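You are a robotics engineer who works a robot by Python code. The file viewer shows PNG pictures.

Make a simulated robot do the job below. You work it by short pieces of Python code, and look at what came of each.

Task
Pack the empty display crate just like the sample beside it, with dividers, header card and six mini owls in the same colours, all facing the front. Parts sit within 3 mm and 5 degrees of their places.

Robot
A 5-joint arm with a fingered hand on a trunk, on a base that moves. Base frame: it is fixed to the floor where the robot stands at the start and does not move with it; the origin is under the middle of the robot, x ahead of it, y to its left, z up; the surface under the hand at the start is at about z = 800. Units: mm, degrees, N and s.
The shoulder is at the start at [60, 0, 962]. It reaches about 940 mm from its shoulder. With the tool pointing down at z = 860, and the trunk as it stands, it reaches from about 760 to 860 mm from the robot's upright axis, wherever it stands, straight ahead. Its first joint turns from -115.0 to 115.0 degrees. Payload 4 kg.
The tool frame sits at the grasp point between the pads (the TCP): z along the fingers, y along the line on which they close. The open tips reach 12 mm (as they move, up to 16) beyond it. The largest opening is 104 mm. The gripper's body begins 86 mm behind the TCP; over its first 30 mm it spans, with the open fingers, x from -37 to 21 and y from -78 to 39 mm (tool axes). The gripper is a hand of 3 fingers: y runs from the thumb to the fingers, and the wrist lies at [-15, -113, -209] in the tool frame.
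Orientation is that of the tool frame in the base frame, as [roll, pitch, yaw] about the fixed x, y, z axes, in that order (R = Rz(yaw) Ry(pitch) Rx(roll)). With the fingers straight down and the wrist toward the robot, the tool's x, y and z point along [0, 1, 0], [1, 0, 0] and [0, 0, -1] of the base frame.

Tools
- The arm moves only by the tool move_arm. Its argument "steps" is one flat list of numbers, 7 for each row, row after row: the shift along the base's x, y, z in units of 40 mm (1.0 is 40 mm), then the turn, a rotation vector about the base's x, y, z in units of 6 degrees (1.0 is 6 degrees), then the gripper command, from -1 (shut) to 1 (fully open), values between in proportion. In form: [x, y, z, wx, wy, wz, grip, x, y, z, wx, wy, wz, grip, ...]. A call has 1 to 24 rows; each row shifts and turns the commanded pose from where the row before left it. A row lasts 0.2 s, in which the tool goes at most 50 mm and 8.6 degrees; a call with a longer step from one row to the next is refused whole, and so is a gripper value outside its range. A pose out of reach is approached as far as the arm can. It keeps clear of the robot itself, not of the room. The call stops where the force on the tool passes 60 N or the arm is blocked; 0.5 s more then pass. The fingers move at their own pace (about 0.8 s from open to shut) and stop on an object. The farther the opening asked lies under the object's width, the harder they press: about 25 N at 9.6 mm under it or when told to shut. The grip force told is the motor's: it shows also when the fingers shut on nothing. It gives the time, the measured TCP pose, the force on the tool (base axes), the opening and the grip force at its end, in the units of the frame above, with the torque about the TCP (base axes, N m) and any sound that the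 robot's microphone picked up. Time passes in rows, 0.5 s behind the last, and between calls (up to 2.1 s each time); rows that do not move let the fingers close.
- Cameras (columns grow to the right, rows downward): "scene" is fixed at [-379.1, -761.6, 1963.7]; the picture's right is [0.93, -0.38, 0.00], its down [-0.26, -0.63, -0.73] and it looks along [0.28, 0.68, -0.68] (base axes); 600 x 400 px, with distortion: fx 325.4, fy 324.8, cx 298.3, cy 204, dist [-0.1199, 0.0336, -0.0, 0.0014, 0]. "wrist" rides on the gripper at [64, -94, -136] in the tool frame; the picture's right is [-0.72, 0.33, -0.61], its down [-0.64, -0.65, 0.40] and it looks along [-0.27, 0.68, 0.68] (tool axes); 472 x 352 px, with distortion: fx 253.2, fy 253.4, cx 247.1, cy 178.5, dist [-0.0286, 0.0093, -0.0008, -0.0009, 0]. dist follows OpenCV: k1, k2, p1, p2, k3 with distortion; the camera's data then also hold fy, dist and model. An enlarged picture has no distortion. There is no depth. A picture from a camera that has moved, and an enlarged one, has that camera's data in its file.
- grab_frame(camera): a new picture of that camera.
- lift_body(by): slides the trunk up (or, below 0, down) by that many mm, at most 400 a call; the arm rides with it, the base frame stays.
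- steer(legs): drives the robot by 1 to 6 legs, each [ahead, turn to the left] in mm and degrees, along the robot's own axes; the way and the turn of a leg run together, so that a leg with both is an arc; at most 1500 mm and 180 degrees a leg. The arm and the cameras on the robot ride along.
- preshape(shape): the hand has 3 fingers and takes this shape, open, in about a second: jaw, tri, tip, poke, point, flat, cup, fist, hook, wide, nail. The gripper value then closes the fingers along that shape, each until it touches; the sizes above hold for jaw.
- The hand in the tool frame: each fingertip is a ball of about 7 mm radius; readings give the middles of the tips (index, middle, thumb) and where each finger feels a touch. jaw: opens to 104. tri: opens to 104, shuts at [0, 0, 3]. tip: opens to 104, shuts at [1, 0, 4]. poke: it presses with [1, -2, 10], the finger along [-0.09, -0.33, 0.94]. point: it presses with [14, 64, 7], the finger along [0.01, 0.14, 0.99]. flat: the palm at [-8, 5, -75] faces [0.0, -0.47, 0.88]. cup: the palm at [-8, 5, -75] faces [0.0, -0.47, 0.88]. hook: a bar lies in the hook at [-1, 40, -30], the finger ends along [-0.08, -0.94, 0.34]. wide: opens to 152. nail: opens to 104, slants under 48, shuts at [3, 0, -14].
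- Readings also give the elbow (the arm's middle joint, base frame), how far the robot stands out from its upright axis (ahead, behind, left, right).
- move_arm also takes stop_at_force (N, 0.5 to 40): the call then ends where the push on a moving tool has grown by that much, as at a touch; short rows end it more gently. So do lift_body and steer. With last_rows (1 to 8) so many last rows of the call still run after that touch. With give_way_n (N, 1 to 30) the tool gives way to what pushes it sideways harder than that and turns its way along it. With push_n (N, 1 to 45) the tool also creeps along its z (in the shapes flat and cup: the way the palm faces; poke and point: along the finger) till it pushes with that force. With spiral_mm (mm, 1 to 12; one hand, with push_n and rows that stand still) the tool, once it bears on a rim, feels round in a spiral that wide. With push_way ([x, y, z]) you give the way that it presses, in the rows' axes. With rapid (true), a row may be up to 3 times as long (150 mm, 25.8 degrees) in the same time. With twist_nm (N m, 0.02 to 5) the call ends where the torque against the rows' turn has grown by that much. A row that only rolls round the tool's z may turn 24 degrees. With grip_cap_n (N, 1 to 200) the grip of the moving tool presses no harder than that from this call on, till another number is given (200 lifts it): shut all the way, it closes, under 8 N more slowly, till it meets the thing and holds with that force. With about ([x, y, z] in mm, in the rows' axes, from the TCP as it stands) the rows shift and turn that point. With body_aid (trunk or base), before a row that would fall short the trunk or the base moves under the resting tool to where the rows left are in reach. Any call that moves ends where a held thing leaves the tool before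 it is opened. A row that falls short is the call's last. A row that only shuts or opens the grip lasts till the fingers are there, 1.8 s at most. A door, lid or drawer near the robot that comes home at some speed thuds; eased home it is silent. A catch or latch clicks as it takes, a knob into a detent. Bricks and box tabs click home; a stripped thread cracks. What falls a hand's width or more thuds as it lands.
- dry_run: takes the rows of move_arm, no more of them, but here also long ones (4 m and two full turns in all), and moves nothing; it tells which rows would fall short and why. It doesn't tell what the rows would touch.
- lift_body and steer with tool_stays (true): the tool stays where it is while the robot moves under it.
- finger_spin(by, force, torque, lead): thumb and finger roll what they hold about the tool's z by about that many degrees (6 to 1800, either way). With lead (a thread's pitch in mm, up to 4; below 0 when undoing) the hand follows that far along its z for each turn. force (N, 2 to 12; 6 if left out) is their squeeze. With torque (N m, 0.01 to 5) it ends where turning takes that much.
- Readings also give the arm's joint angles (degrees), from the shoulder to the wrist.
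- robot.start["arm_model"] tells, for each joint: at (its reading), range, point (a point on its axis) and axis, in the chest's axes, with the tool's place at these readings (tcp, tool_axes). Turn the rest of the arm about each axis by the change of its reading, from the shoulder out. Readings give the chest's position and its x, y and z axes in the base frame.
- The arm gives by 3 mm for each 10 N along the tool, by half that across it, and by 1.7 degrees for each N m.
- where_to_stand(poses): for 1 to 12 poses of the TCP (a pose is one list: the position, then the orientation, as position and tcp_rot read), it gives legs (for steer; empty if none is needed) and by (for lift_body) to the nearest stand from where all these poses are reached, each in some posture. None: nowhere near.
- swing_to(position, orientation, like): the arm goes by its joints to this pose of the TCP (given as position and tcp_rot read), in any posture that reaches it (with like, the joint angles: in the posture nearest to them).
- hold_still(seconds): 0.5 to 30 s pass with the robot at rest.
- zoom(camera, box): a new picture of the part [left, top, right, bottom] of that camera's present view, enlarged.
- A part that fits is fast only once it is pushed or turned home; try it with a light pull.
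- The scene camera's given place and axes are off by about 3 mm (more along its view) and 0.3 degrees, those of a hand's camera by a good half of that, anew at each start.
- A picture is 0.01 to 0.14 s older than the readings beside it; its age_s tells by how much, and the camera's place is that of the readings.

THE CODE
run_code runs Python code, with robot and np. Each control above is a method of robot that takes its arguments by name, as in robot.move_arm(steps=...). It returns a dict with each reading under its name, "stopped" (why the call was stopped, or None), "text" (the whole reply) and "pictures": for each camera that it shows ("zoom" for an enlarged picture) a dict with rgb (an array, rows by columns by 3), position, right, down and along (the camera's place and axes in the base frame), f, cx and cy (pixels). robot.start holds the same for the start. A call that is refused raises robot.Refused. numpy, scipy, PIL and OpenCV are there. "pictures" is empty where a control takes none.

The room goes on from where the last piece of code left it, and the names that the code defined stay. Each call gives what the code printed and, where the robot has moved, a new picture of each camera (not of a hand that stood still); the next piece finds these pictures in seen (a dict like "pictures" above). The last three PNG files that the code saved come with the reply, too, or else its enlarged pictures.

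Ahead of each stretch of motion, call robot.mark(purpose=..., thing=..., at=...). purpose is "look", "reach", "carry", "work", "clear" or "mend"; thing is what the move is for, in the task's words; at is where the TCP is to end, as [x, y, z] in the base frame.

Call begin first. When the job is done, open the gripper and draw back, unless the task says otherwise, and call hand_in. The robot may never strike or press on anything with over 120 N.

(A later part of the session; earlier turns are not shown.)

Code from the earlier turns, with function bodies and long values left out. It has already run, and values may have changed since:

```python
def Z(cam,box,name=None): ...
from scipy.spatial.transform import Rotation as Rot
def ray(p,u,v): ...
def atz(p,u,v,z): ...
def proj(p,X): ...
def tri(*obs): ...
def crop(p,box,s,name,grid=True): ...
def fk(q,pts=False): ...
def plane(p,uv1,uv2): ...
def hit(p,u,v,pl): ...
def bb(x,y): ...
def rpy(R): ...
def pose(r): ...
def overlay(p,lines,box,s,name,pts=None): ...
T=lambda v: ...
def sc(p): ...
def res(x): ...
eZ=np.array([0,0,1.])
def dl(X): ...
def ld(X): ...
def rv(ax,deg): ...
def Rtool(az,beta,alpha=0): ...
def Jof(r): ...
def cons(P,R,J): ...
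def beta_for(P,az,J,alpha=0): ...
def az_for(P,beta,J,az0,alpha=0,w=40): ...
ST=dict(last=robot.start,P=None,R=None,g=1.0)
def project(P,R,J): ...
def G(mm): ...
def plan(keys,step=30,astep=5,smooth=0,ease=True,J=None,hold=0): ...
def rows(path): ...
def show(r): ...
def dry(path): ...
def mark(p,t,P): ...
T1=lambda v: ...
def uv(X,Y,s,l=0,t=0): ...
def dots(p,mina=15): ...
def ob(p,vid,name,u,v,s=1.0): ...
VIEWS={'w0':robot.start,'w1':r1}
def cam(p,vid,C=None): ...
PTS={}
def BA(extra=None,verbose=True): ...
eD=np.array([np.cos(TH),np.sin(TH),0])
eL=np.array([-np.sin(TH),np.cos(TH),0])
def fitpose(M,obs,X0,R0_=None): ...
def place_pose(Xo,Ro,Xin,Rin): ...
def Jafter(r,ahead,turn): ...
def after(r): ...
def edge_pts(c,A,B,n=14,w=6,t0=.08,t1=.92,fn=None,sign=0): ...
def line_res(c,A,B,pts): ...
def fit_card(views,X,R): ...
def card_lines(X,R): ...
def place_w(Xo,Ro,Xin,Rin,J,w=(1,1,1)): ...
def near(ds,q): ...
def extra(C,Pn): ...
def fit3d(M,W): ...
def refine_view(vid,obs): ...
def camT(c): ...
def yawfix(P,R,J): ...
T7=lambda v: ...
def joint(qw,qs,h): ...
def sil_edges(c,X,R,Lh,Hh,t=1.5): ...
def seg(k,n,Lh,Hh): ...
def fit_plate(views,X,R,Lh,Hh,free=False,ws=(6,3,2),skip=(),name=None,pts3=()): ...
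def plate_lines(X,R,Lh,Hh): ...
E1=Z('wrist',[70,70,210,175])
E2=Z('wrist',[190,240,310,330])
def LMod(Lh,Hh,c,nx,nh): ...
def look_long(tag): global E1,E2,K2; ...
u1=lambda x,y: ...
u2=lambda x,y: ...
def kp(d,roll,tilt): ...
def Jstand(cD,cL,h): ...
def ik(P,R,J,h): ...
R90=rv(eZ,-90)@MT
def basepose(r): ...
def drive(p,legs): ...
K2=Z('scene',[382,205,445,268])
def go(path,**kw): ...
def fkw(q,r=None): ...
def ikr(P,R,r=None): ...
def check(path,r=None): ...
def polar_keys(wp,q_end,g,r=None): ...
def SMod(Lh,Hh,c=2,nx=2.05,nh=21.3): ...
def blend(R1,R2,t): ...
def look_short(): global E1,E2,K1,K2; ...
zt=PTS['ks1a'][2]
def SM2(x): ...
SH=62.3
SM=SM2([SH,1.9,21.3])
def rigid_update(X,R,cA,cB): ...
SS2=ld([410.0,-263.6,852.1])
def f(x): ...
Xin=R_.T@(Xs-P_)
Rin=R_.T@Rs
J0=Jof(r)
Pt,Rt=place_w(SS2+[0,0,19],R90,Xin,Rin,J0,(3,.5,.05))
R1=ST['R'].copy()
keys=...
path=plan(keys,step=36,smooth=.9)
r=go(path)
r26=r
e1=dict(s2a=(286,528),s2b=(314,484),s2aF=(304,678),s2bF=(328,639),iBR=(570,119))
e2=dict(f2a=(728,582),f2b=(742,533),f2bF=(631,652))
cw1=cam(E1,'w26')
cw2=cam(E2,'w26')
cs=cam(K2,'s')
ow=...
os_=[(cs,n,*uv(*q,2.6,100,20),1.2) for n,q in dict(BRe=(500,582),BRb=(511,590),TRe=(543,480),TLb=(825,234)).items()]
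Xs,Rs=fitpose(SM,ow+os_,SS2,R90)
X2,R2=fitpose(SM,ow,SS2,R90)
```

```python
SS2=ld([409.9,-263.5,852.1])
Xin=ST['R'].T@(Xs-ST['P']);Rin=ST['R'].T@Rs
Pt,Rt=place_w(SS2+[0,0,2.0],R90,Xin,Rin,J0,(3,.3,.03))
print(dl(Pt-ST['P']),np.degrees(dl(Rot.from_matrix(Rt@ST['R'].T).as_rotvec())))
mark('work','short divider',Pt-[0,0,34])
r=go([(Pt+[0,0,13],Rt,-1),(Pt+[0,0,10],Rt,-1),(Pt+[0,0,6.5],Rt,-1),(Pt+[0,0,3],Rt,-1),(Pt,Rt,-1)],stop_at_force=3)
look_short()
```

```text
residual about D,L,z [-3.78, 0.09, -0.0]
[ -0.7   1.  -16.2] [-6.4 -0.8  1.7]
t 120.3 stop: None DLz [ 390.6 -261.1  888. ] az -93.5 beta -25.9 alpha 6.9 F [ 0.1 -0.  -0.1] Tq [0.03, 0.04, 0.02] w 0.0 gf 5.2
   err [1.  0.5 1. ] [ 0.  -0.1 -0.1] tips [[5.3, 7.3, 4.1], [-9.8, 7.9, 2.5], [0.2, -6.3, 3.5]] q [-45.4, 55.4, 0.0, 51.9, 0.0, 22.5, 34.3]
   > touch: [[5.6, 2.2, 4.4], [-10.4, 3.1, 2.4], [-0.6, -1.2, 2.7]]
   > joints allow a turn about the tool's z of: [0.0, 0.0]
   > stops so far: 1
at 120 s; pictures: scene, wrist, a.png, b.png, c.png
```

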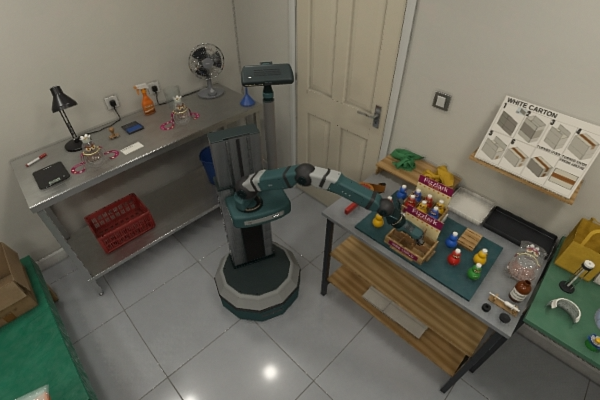

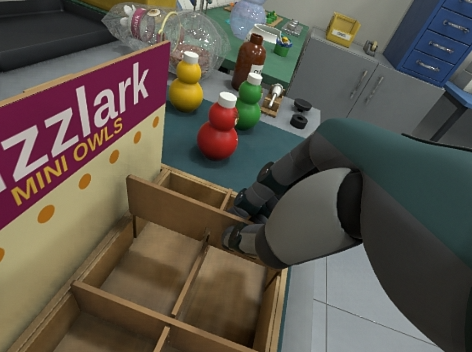

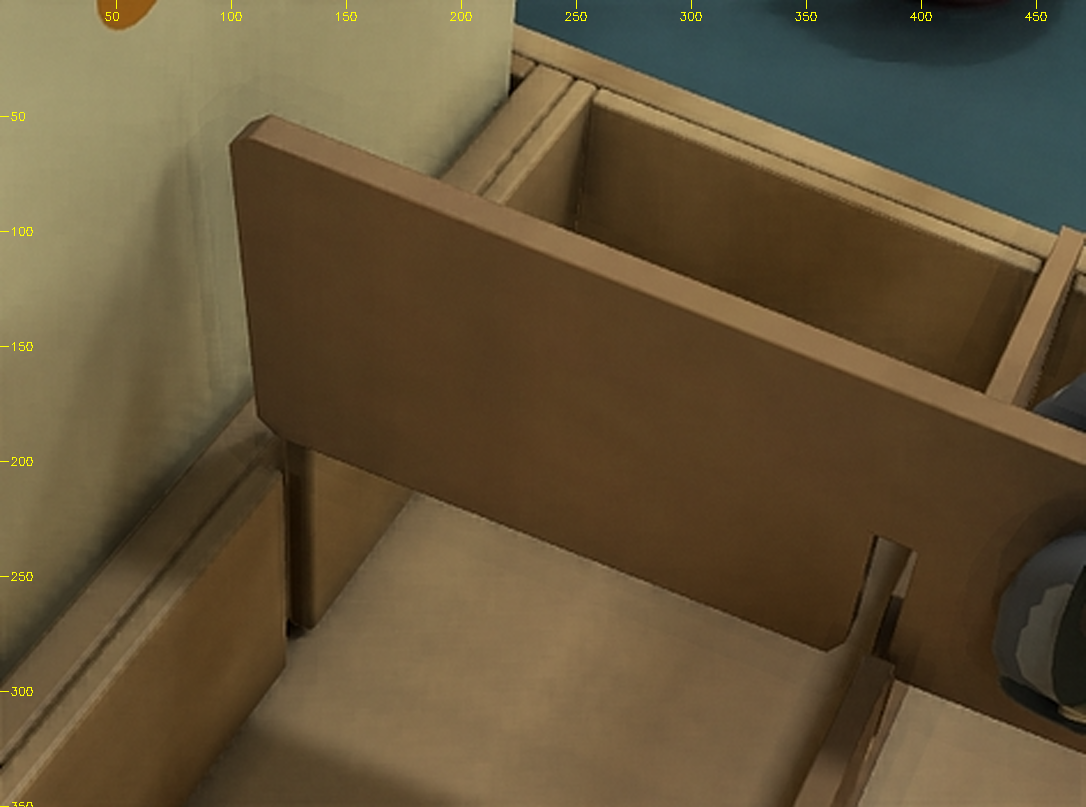

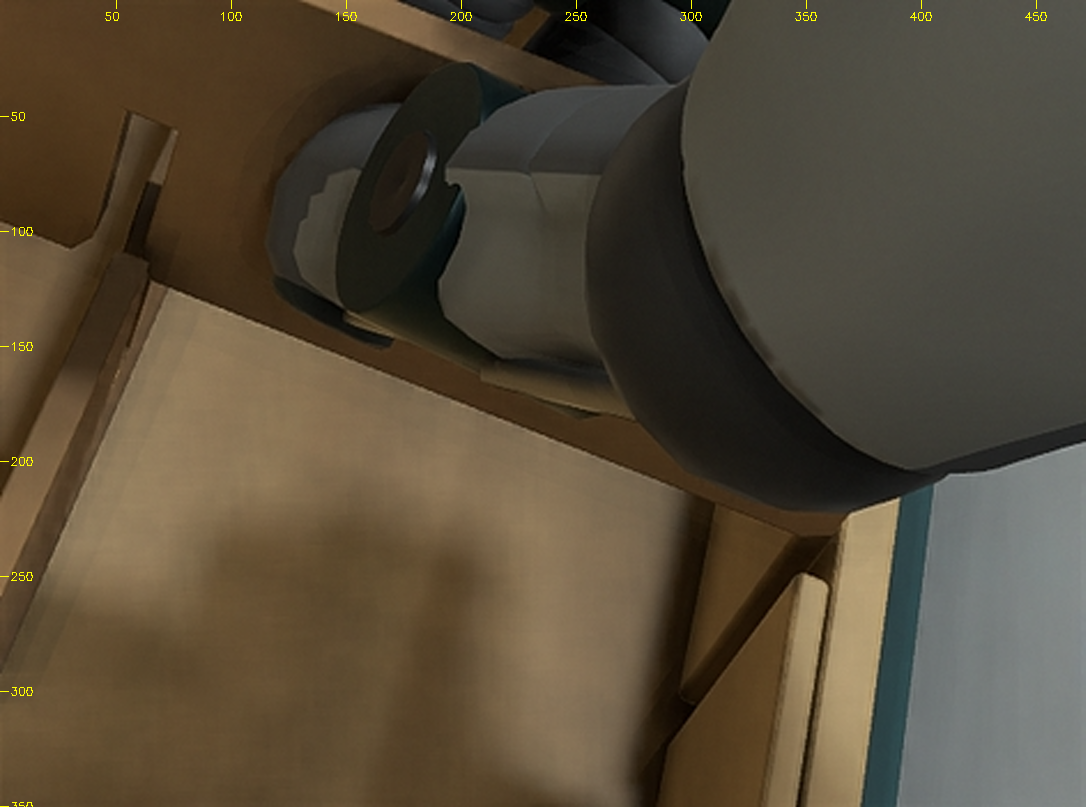

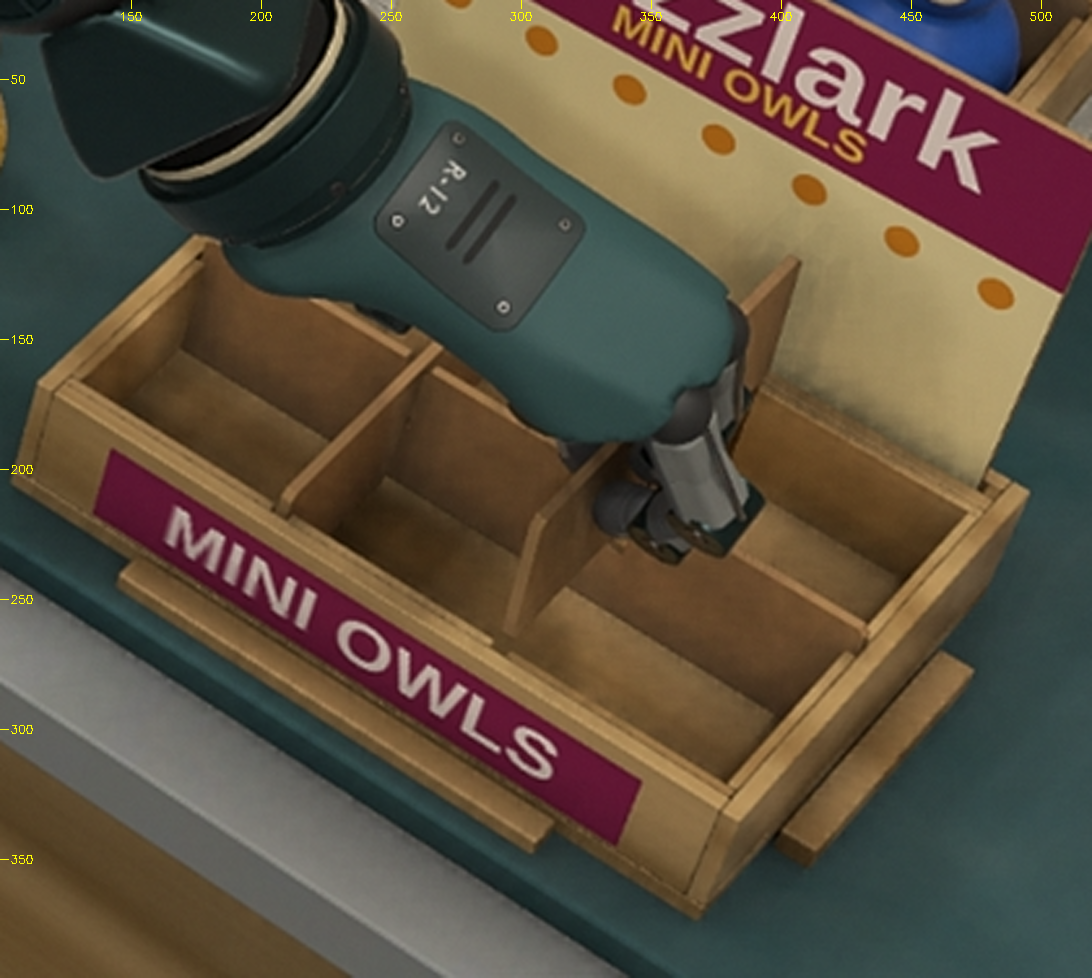

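```python
r27=r;VIEWS['w27']=r27;cprev=cw1
refine_view('w27',[(E1,PTS['k'+n],*uv(*q,2.3),2) for n,q in dict(s2a=(283,473),s2aF=(286,664),s2bF=(315,625),iBR=(594,101)).items()]+[(E2,PTS['k'+n],*uv(*q,2.3),2) for n,q in dict(f2a=(799,572),f2bF=(680,694)).items()])
Xn,Rn=rigid_update(Xs,Rs,cprev,cam(E1,'w27'));print(dl(Xn),[dl(Rn@[0,a_,0]+Xn) for a_ in(SH,-SH)],np.degrees(dl(Rot.from_matrix(Rn@R90.T).as_rotvec())))
cs=cam(K2,'s');print(proj(cs,[Rn@SM[n]+Xn for n in('BRe','BRb','TRe','TLb')]),[uv(*q,2.6,100,20) for q in((503,630),(514,638),(530,517),(801,262))])
```

```text
w27 [ 1.4  0.3  0.5  0.3  1.4 -0.5] rms 0.57
[ 411.3 -263.9  856. ] [array([ 473.6, -263.9,  856.1]), array([ 349. , -264. ,  855.8])] [-3.9 -0.2  0. ]
[[292.5 261.8]
 [297.3 264.4]
 [303.  220.7]
 [406.9 118.4]] [(293.1538461538462, 262.0), (297.38461538461536, 265.0769230769231), (303.53846153846155, 218.53846153846152), (407.7692307692308, 120.46153846153845)]
at 120 s; pictures: none, as the robot has not moved
```

```python
Pc=ST['P'].copy();Rc_=ST['R'].copy()
def kp(d,roll):
    P=Pc+ld(d);return P,yawfix(P,rv(eD,roll)@Rc_,J0),-1
path=[kp([-1.4,.3,-1],0)]
ST0=dict(ST);ST['P']=path[0][0]
path+=plan([kp([-1.4,.1,-7],0),kp([-1.4,-1.1,-18],1.5),kp([-1.4,-2.0,-41],2.8)],step=3.5,ease=False);ST.update(ST0)
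r=go(path,stop_at_force=4)
look_short()
```

```text
t 121.8 stop: stopped in row 5: the force on the tool changed by as much as was asked; the commanded pose now lies on the row's line, as far along as the tool got DLz [ 388.7 -262.   881.8] az -93.6 beta -25.9 alpha 6.8 F [-0.6  1.2  1.1] Tq [0.0, 0.01, 0.0] w 0.0 gf 4.9
   err [ 0.5  1.7 35.8] [-2.6 -0.1  1. ] tips [[5.3, 7.3, 4.1], [-9.8, 7.9, 2.5], [0.2, -6.3, 3.5]] q [-45.3, 55.7, 0.0, 52.0, 0.0, 22.2, 34.4]
   > touch: [[5.7, 1.6, 4.0], [-10.4, 2.2, 2.8], [0.9, -1.0, 2.8]]
   > joints allow a turn about the tool's z of: [0.0, 0.0]
   > stops so far: 1
   > stopped in row 5: the force on the tool changed by as much as was asked; the commanded pose now lies on the row's line, as far along as the tool got
at 122 s; pictures: scene, wrist, a.png, b.png, c.png
```

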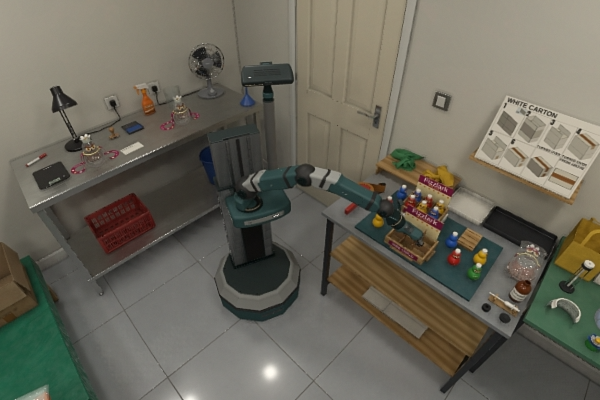

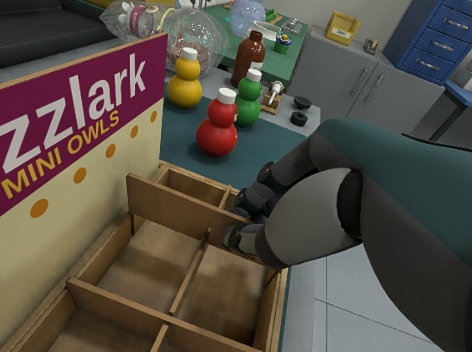

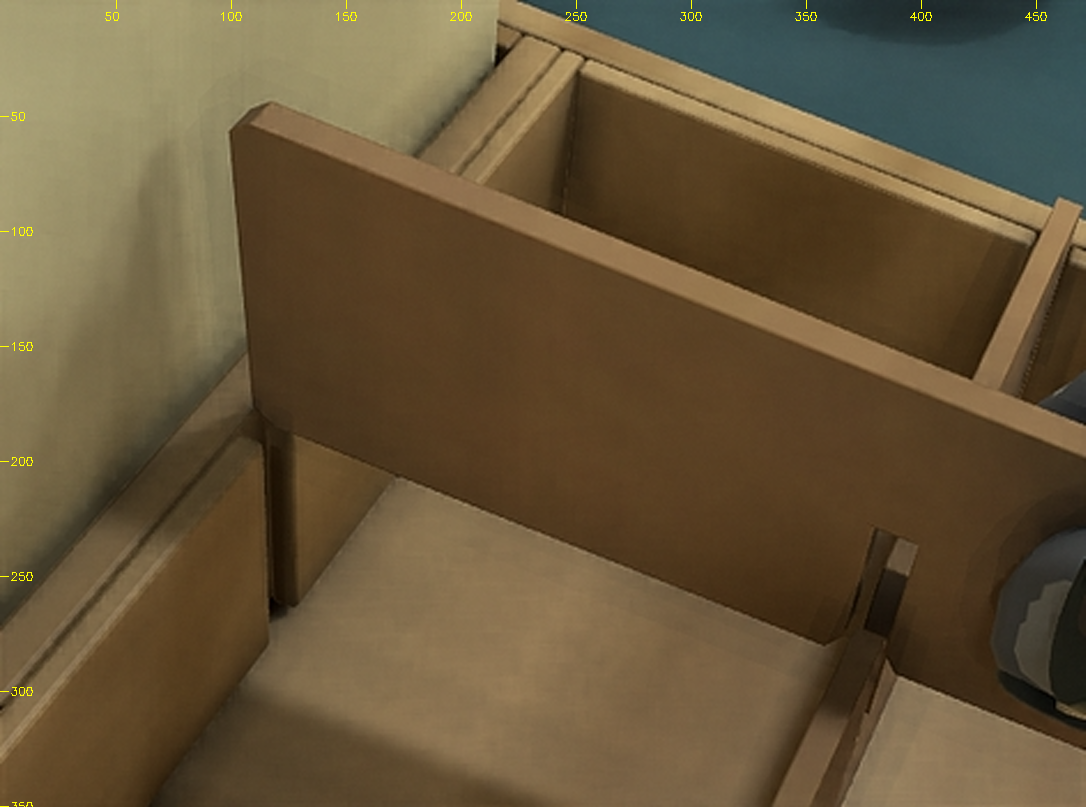

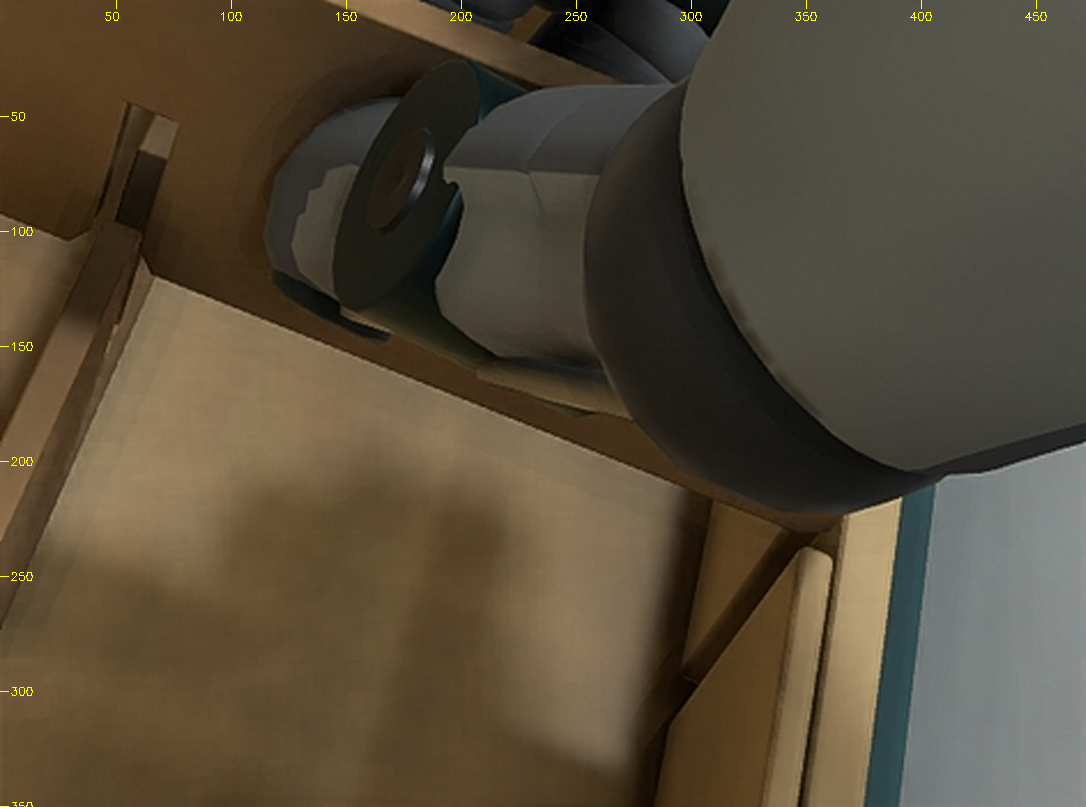

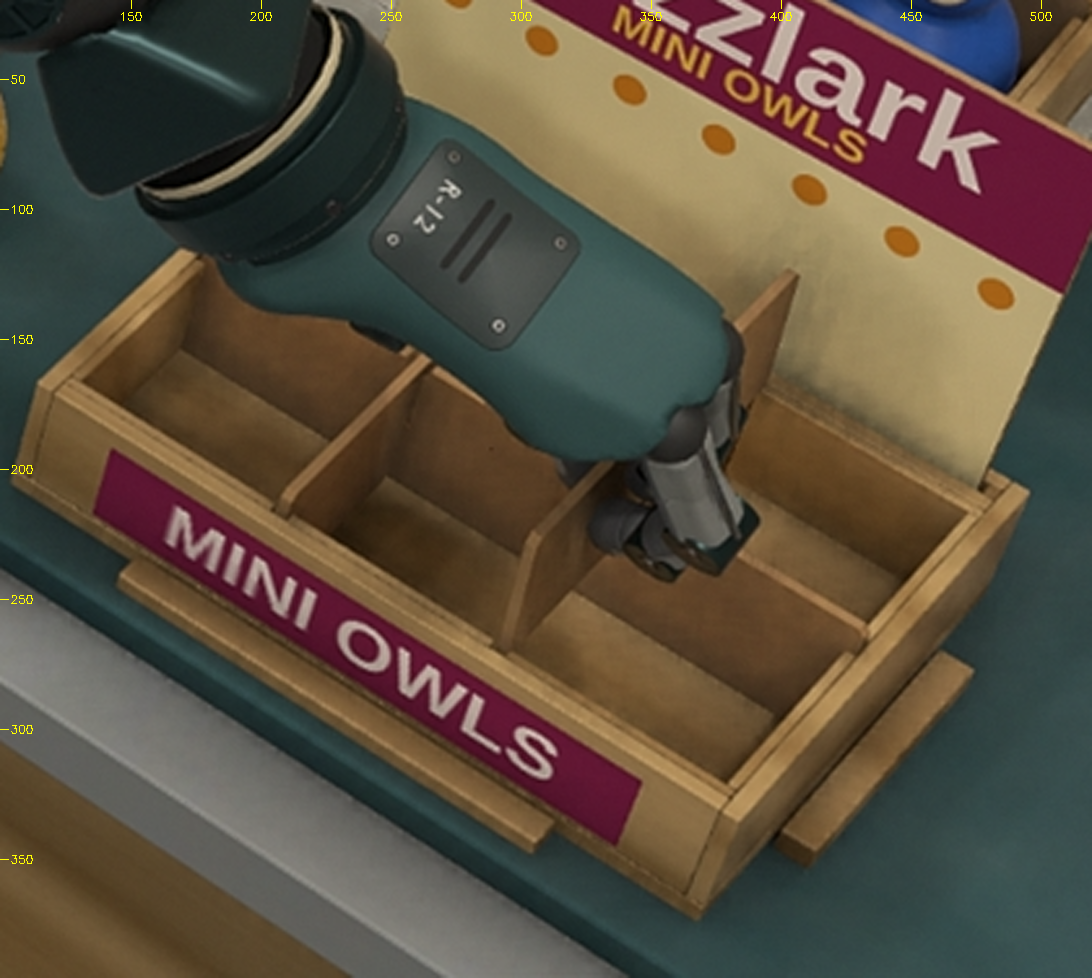

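```python
r28=r;VIEWS['w28']=r28
refine_view('w28',[(E1,PTS['k'+n],*uv(*q,2.3),2) for n,q in dict(s2a=(262,447),s2aF=(268,640),s2bF=(298,603),iBR=(581,72)).items()]+[(E2,PTS['k'+n],*uv(*q,2.3),2) for n,q in dict(f2a=(805,547),f2bF=(682,674)).items()])
cw1=cam(E1,'w28');cw2=cam(E2,'w28');cs=cam(K2,'s')
ow=[(cw1,n,*uv(*q,2.3),1) for n,q in dict(TL=(249,129),TLb=(271,102),TLe=(230,133),BLe=(255,406),BL=(277,427),na=(877,527),nb=(919,543)).items()]+[(cw2,n,*uv(*q,2.3),1.5) for n,q in dict(BR=(795,531),BRe=(831,531)).items()]
os_=[(cs,n,*uv(*q,2.6,100,20),1.2) for n,q in dict(BRe=(499,643),BRb=(510,651),TRe=(526,533),TLb=(798,275)).items()]
Xs,Rs=fitpose(SM,ow+os_,SS2,R90);print([dl(Rs@[0,a_,0]+Xs) for a_ in(SH,-SH)])
print(dl(atz(cw1,*uv(277,427,2.3),852.1)),dl(atz(cw2,*uv(795,531,2.3),852.1)))
```

```text
w28 [ 1.9 -0.2 -0.   0.1  1.8 -0.5] rms 0.66
rms 0.67 pos [ 410.3 -265.   851.9] rot about D,L,z [-3.41, -0.08, -0.41]
[array([ 472.6, -265.5,  852. ]), array([ 348. , -264.6,  851.8])]
[ 470.4 -263.7  852.1] [ 350.5 -262.5  852.1]
at 122 s; pictures: none, as the robot has not moved
```

```python
Pc=ST['P'].copy();Rc_=rv(eZ,.3)@ST['R']
def kp(d,roll):
    P=Pc+ld(d);return P,rv(eZ,-.35*roll)@rv(eD,roll)@Rc_,-1
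mark('work','short divider',Pc+ld([0,0,-32]))
path=[kp([-.2,.8,1.2],0),kp([-.3,1.7,1.2],0),kp([-.3,1.7,-2],0),kp([-.3,1.6,-5],0),kp([-.3,1.3,-8],0)]
r=go(path,stop_at_force=4)
if not r.get('short'):
    r=go(plan([kp([-.3,.5,-18],1.2),kp([-.3,-.5,-37],2.5)],step=3.5,ease=False),stop_at_force=4)
look_short()
```

```text
t 123.5 stop: stopped in row 5: the force on the tool changed by as much as was asked; the commanded pose now lies on the row's line, as far along as the tool got DLz [ 390.1 -258.7  878.4] az -93.5 beta -25.6 alpha 6.6 F [ 2.  -0.3  1.2] Tq [0.0, -0.02, -0.03] w 0.0 gf 5.3
   err [1.7 2.  4.6] [ 0.2  0.3 -0.2] tips [[5.3, 7.3, 4.1], [-9.8, 7.9, 2.5], [0.5, -6.2, 2.6]] q [-45.4, 55.4, 0.0, 53.0, 0.0, 21.9, 34.3]
   > touch: [[6.3, 1.6, 4.5], [-10.8, 2.7, 2.6], [0.7, -1.1, 2.7]]
   > joints allow a turn about the tool's z of: [0.0, 0.0]
   > stops so far: 1
   > stopped in row 5: the force on the tool changed by as much as was asked; the commanded pose now lies on the row's line, as far along as the tool got
at 123 s; pictures: scene, wrist, a.png, b.png, c.png
```

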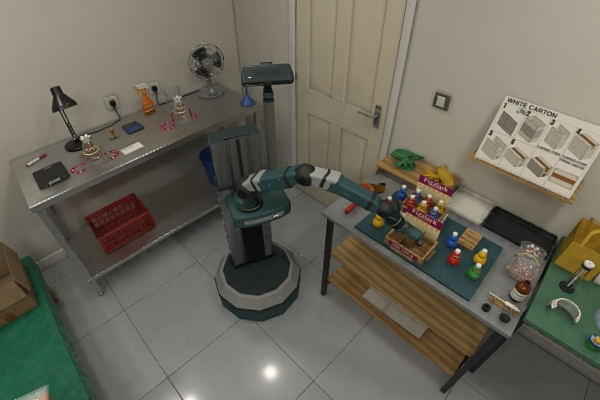

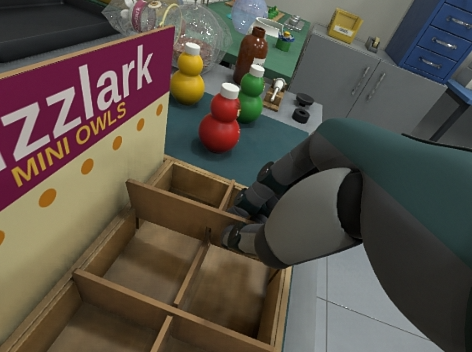

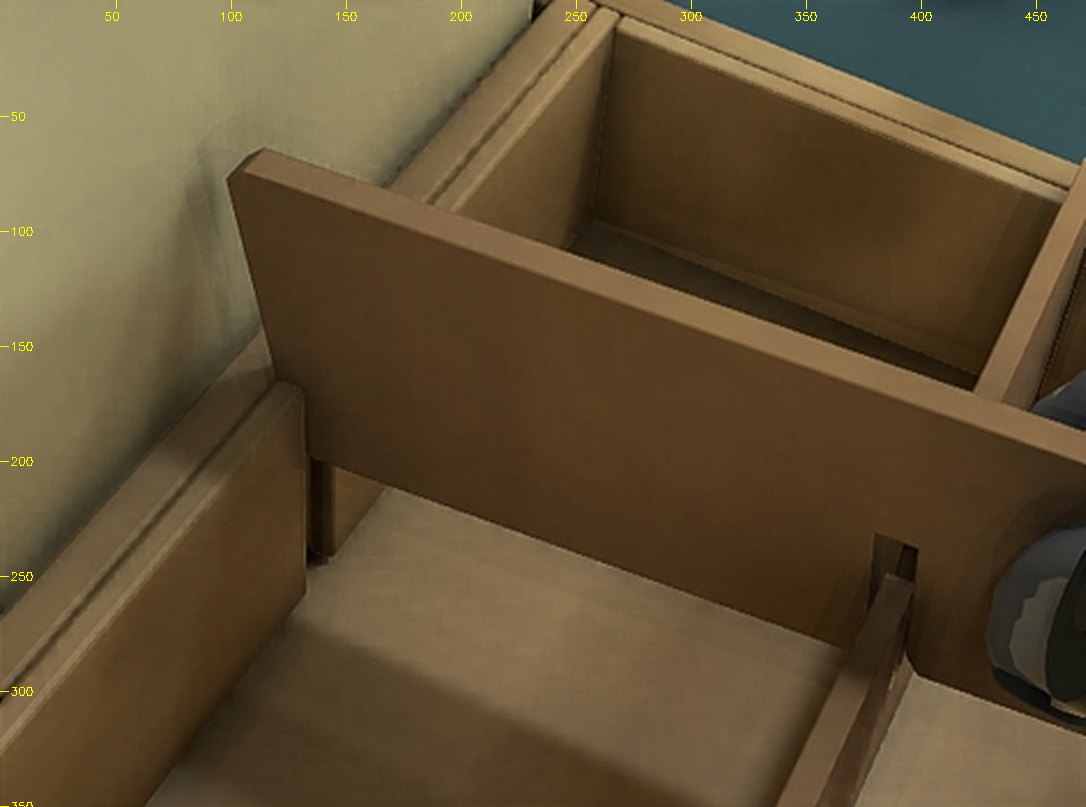

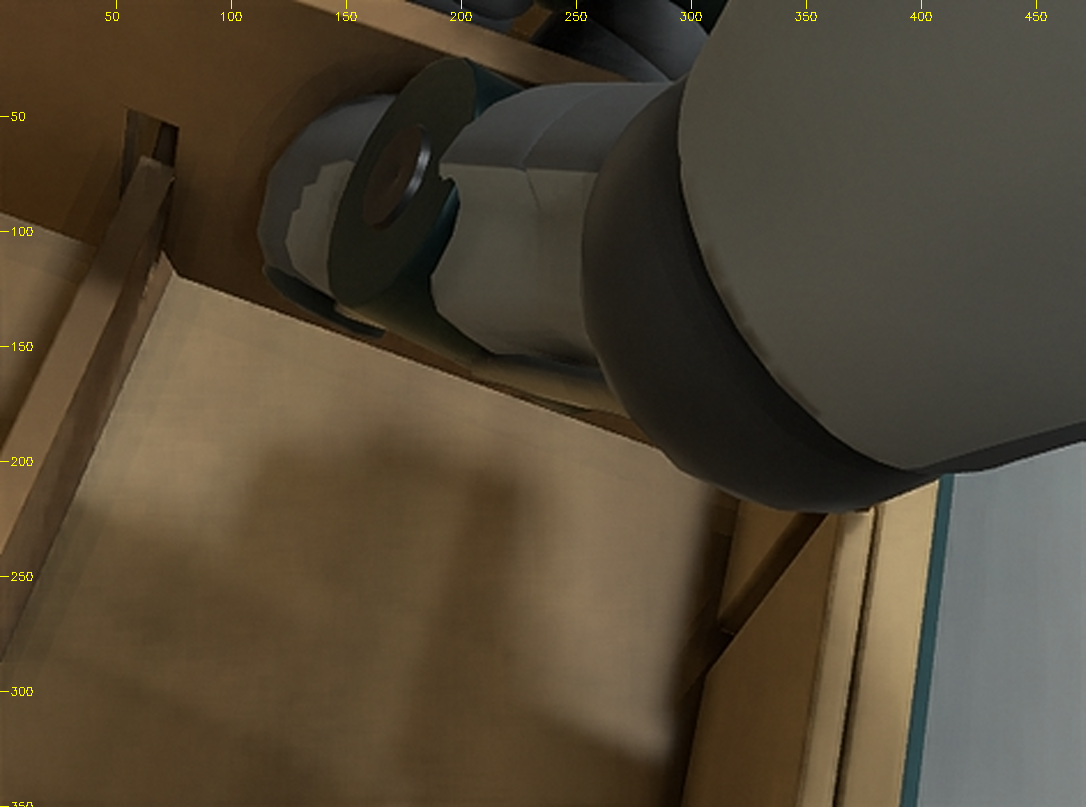

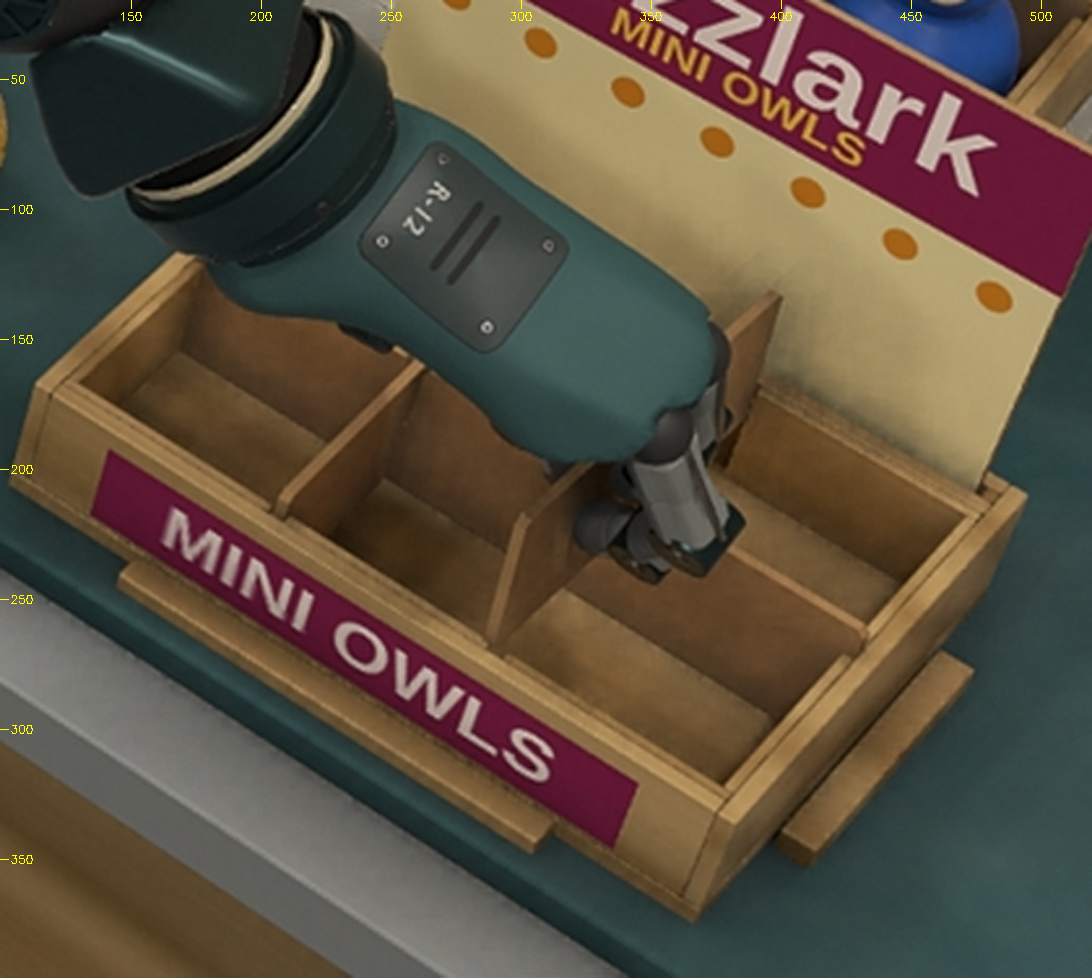

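```python
r29=r;VIEWS['w29']=r29
K3=Z('scene',[403,247,418,262]);crop(K3,[100,0,500,396],2.4,'a.png')
E4=Z('wrist',[255,250,300,290]);crop(E4,[0,0,472,352],2,'b.png')
cs=cam(K2,'s')
print('front end',dl(atz(cs,*uv(491,641,2.6,100,20),853)),'groove',dl(atz(cs,*uv(509,655,2.6,100,20),852.1)))
```

```text
front end [ 348.1 -261.2  853. ] groove [ 348.1 -266.4  852.1]
at 123 s; pictures: a.png, b.png
```

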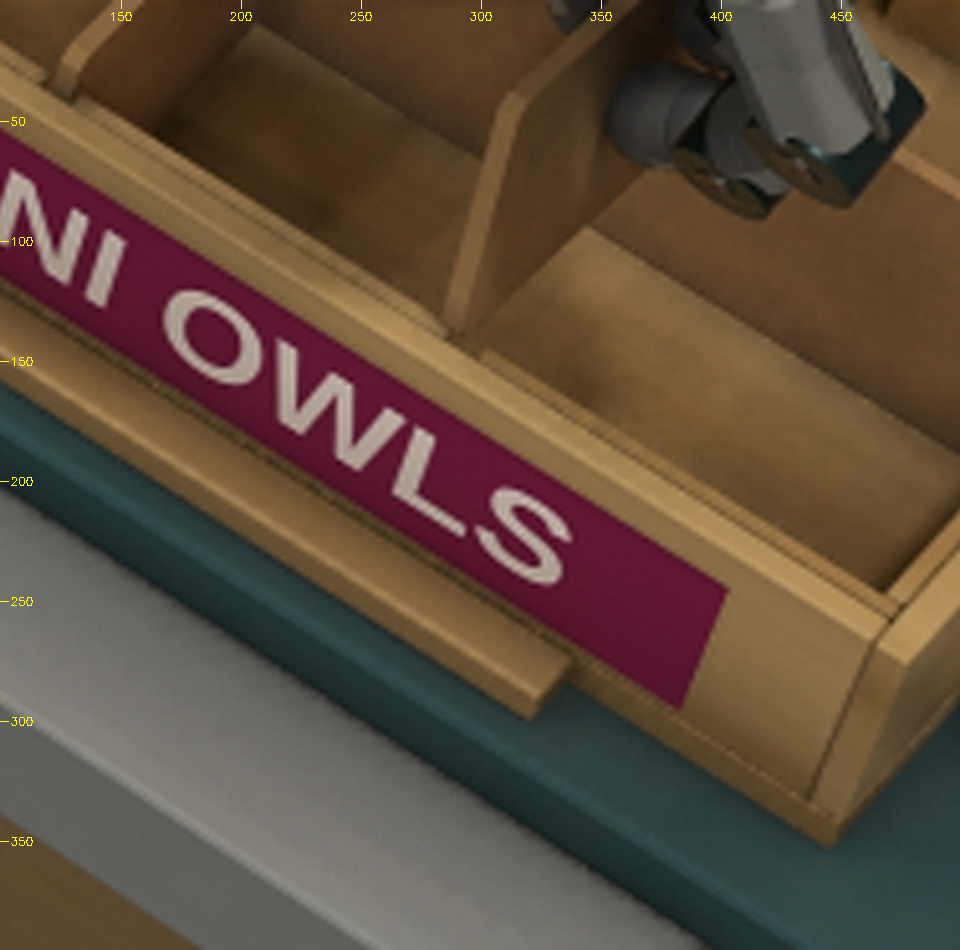

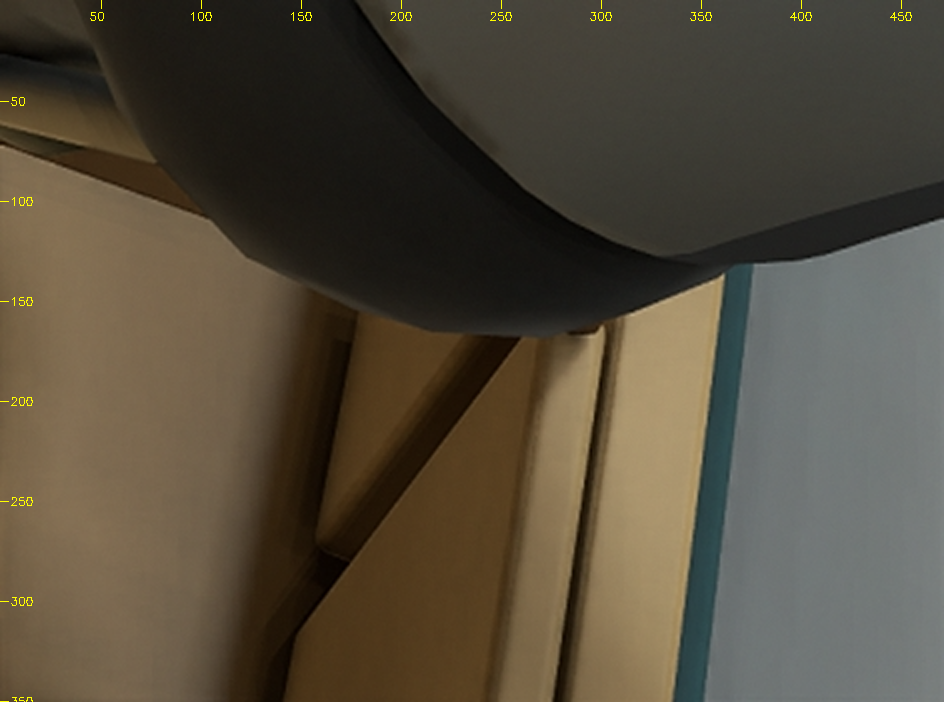

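```python
Pc=ST['P'].copy();Rc_=ST['R'].copy()
def kp(d,roll,lev=0):
    P=Pc+ld(d);return P,project(P,rv(eL,-lev)@rv(eD,roll)@Rc_,J0),-1
def kp(d,roll,lev=0):
    P=Pc+ld(d);return P,yawfix(P,rv(eL,-lev)@rv(eD,roll)@Rc_,J0),-1
path=[kp([-.3,-1,.3],0),kp([-.4,-1.9,0],0),kp([-.5,-2.3,-2],0),kp([-.6,-2.6,-5],0.2,.4)]
r=go(path,stop_at_force=4)
if not r.get('short'):
    r=go(plan([kp([-.9,-3.8,-14],1.5,1.8),kp([-1.1,-4.6,-33],3,2.5)],step=3.5,ease=False),stop_at_force=4)
look_short()
```

```text
t 125.0 stop: stopped in row 4: the force on the tool changed by as much as was asked; the commanded pose now lies on the row's line, as far along as the tool got DLz [ 390.4 -260.5  878.2] az -93.4 beta -25.6 alpha 6.8 F [ 3.4 -0.6  2.7] Tq [-0.01, -0.02, 0.01] w 0.7 gf 4.5
   err [0.9 0.7 4.8] [-0.4  0.4  0.4] tips [[5.3, 7.3, 4.1], [-9.8, 7.9, 2.5], [0.9, -5.7, 1.2]] q [-45.3, 56.0, 0.0, 52.2, 0.0, 22.1, 34.2]
   > touch: [[7.6, 2.1, 3.6], [-9.7, 1.8, 2.4], [1.3, -0.7, 3.3]]
   > joints allow a turn about the tool's z of: [0.0, 0.0]
   > stops so far: 1
   > stopped in row 4: the force on the tool changed by as much as was asked; the commanded pose now lies on the row's line, as far along as the tool got
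at 125 s; pictures: scene, wrist, a.png, b.png, c.png
```

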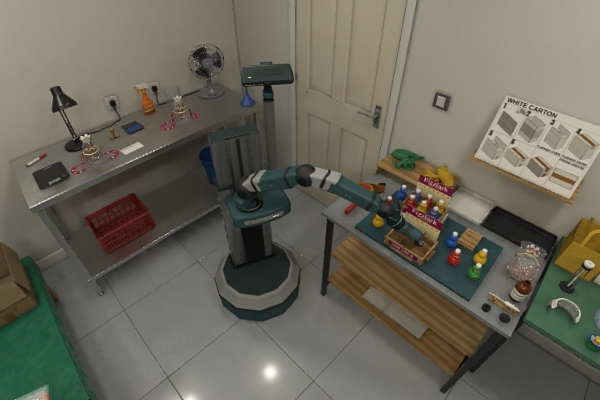

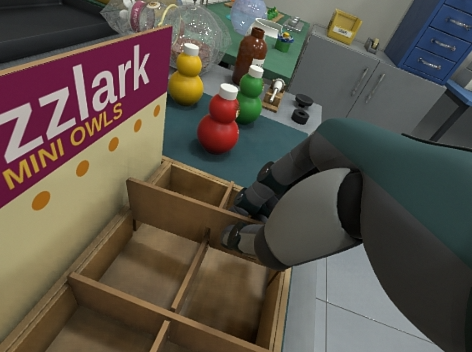

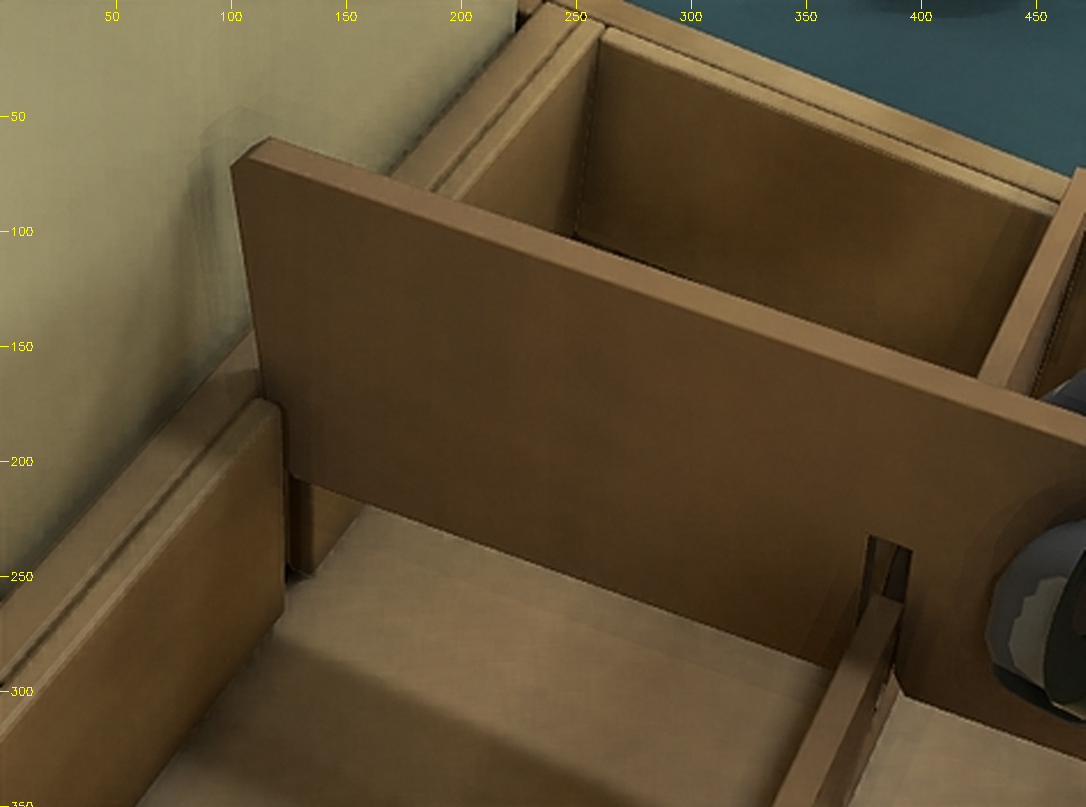

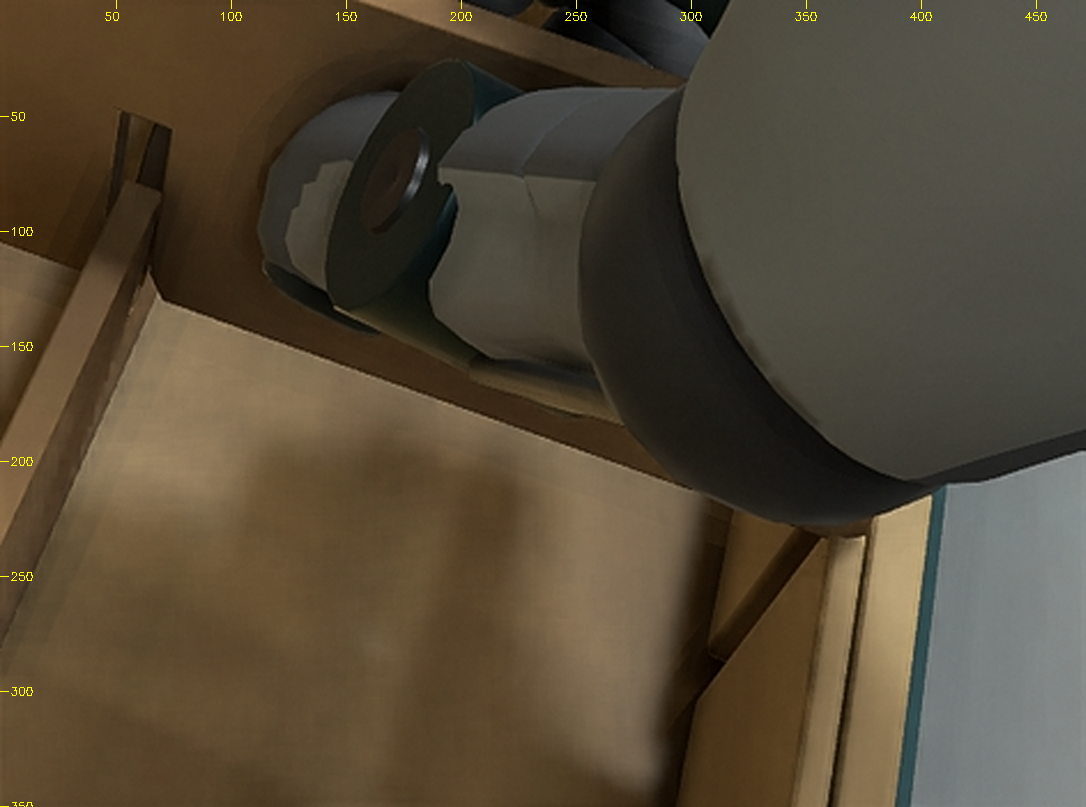

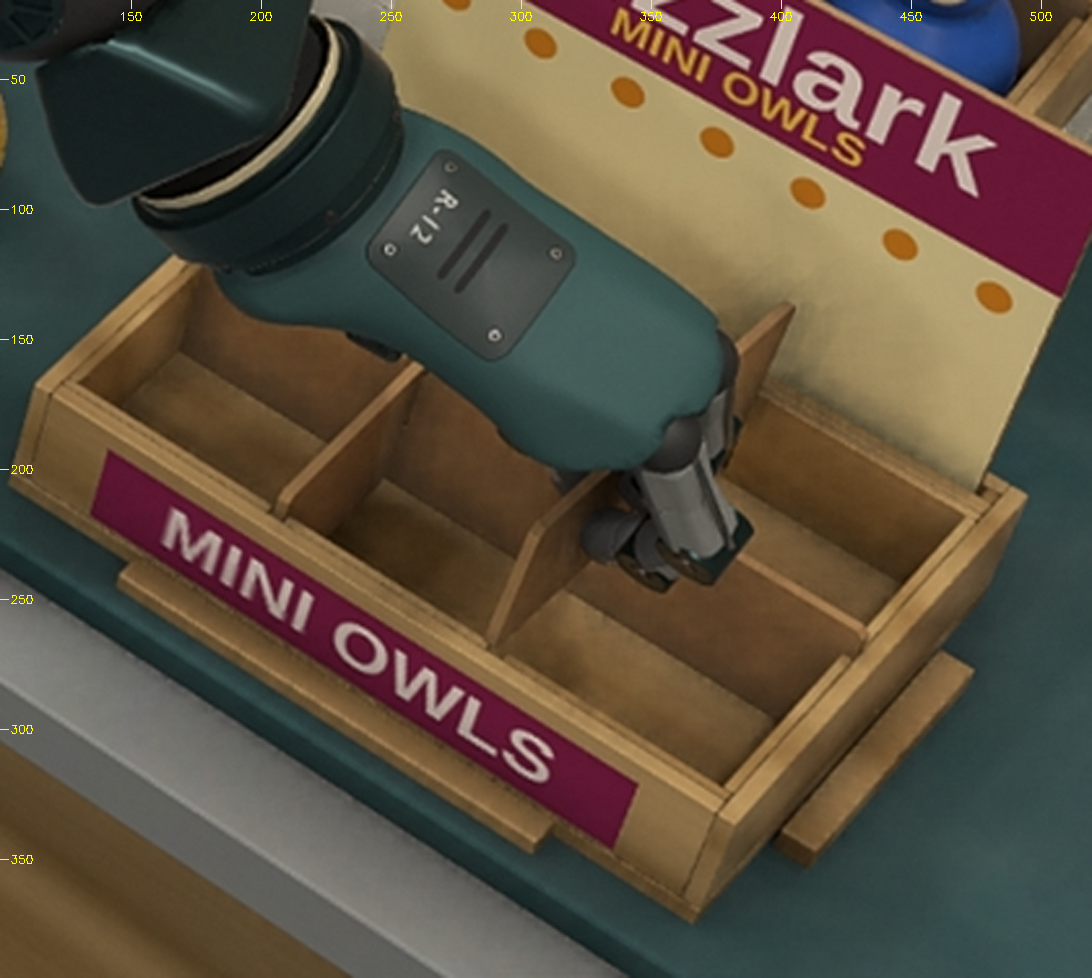

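```python
Pc=ST['P'].copy();Rc_=ST['R'].copy()
mark('mend','short divider',Pc+[0,0,3])
r=go([kp([0,0,2],0,.3),kp([-.2,-.3,3.2],0,.8)])
look_short()
K3=Z('scene',[403,247,418,262])
```

```text
t 125.9 stop: None DLz [ 389.2 -262.   881.1] az -94.0 beta -26.0 alpha 6.3 F [1.2 0.3 1.5] Tq [0.03, 0.02, 0.0] w 0.7 gf 5.3
   err [-0.9 -1.2 -0.3] [ 0.5  0.4 -0.1] tips [[5.3, 7.3, 4.1], [-9.8, 7.9, 2.5], [0.9, -5.7, 1.2]] q [-45.2, 55.9, 0.0, 51.8, 0.0, 22.7, 34.8]
   > touch: [[5.9, 1.5, 3.9], [-9.7, 2.3, 3.2], [0.7, -1.0, 2.6]]
   > joints allow a turn about the tool's z of: [0.0, 0.0]
   > stops so far: 1
at 126 s; pictures: scene, wrist, a.png, b.png, c.png
```

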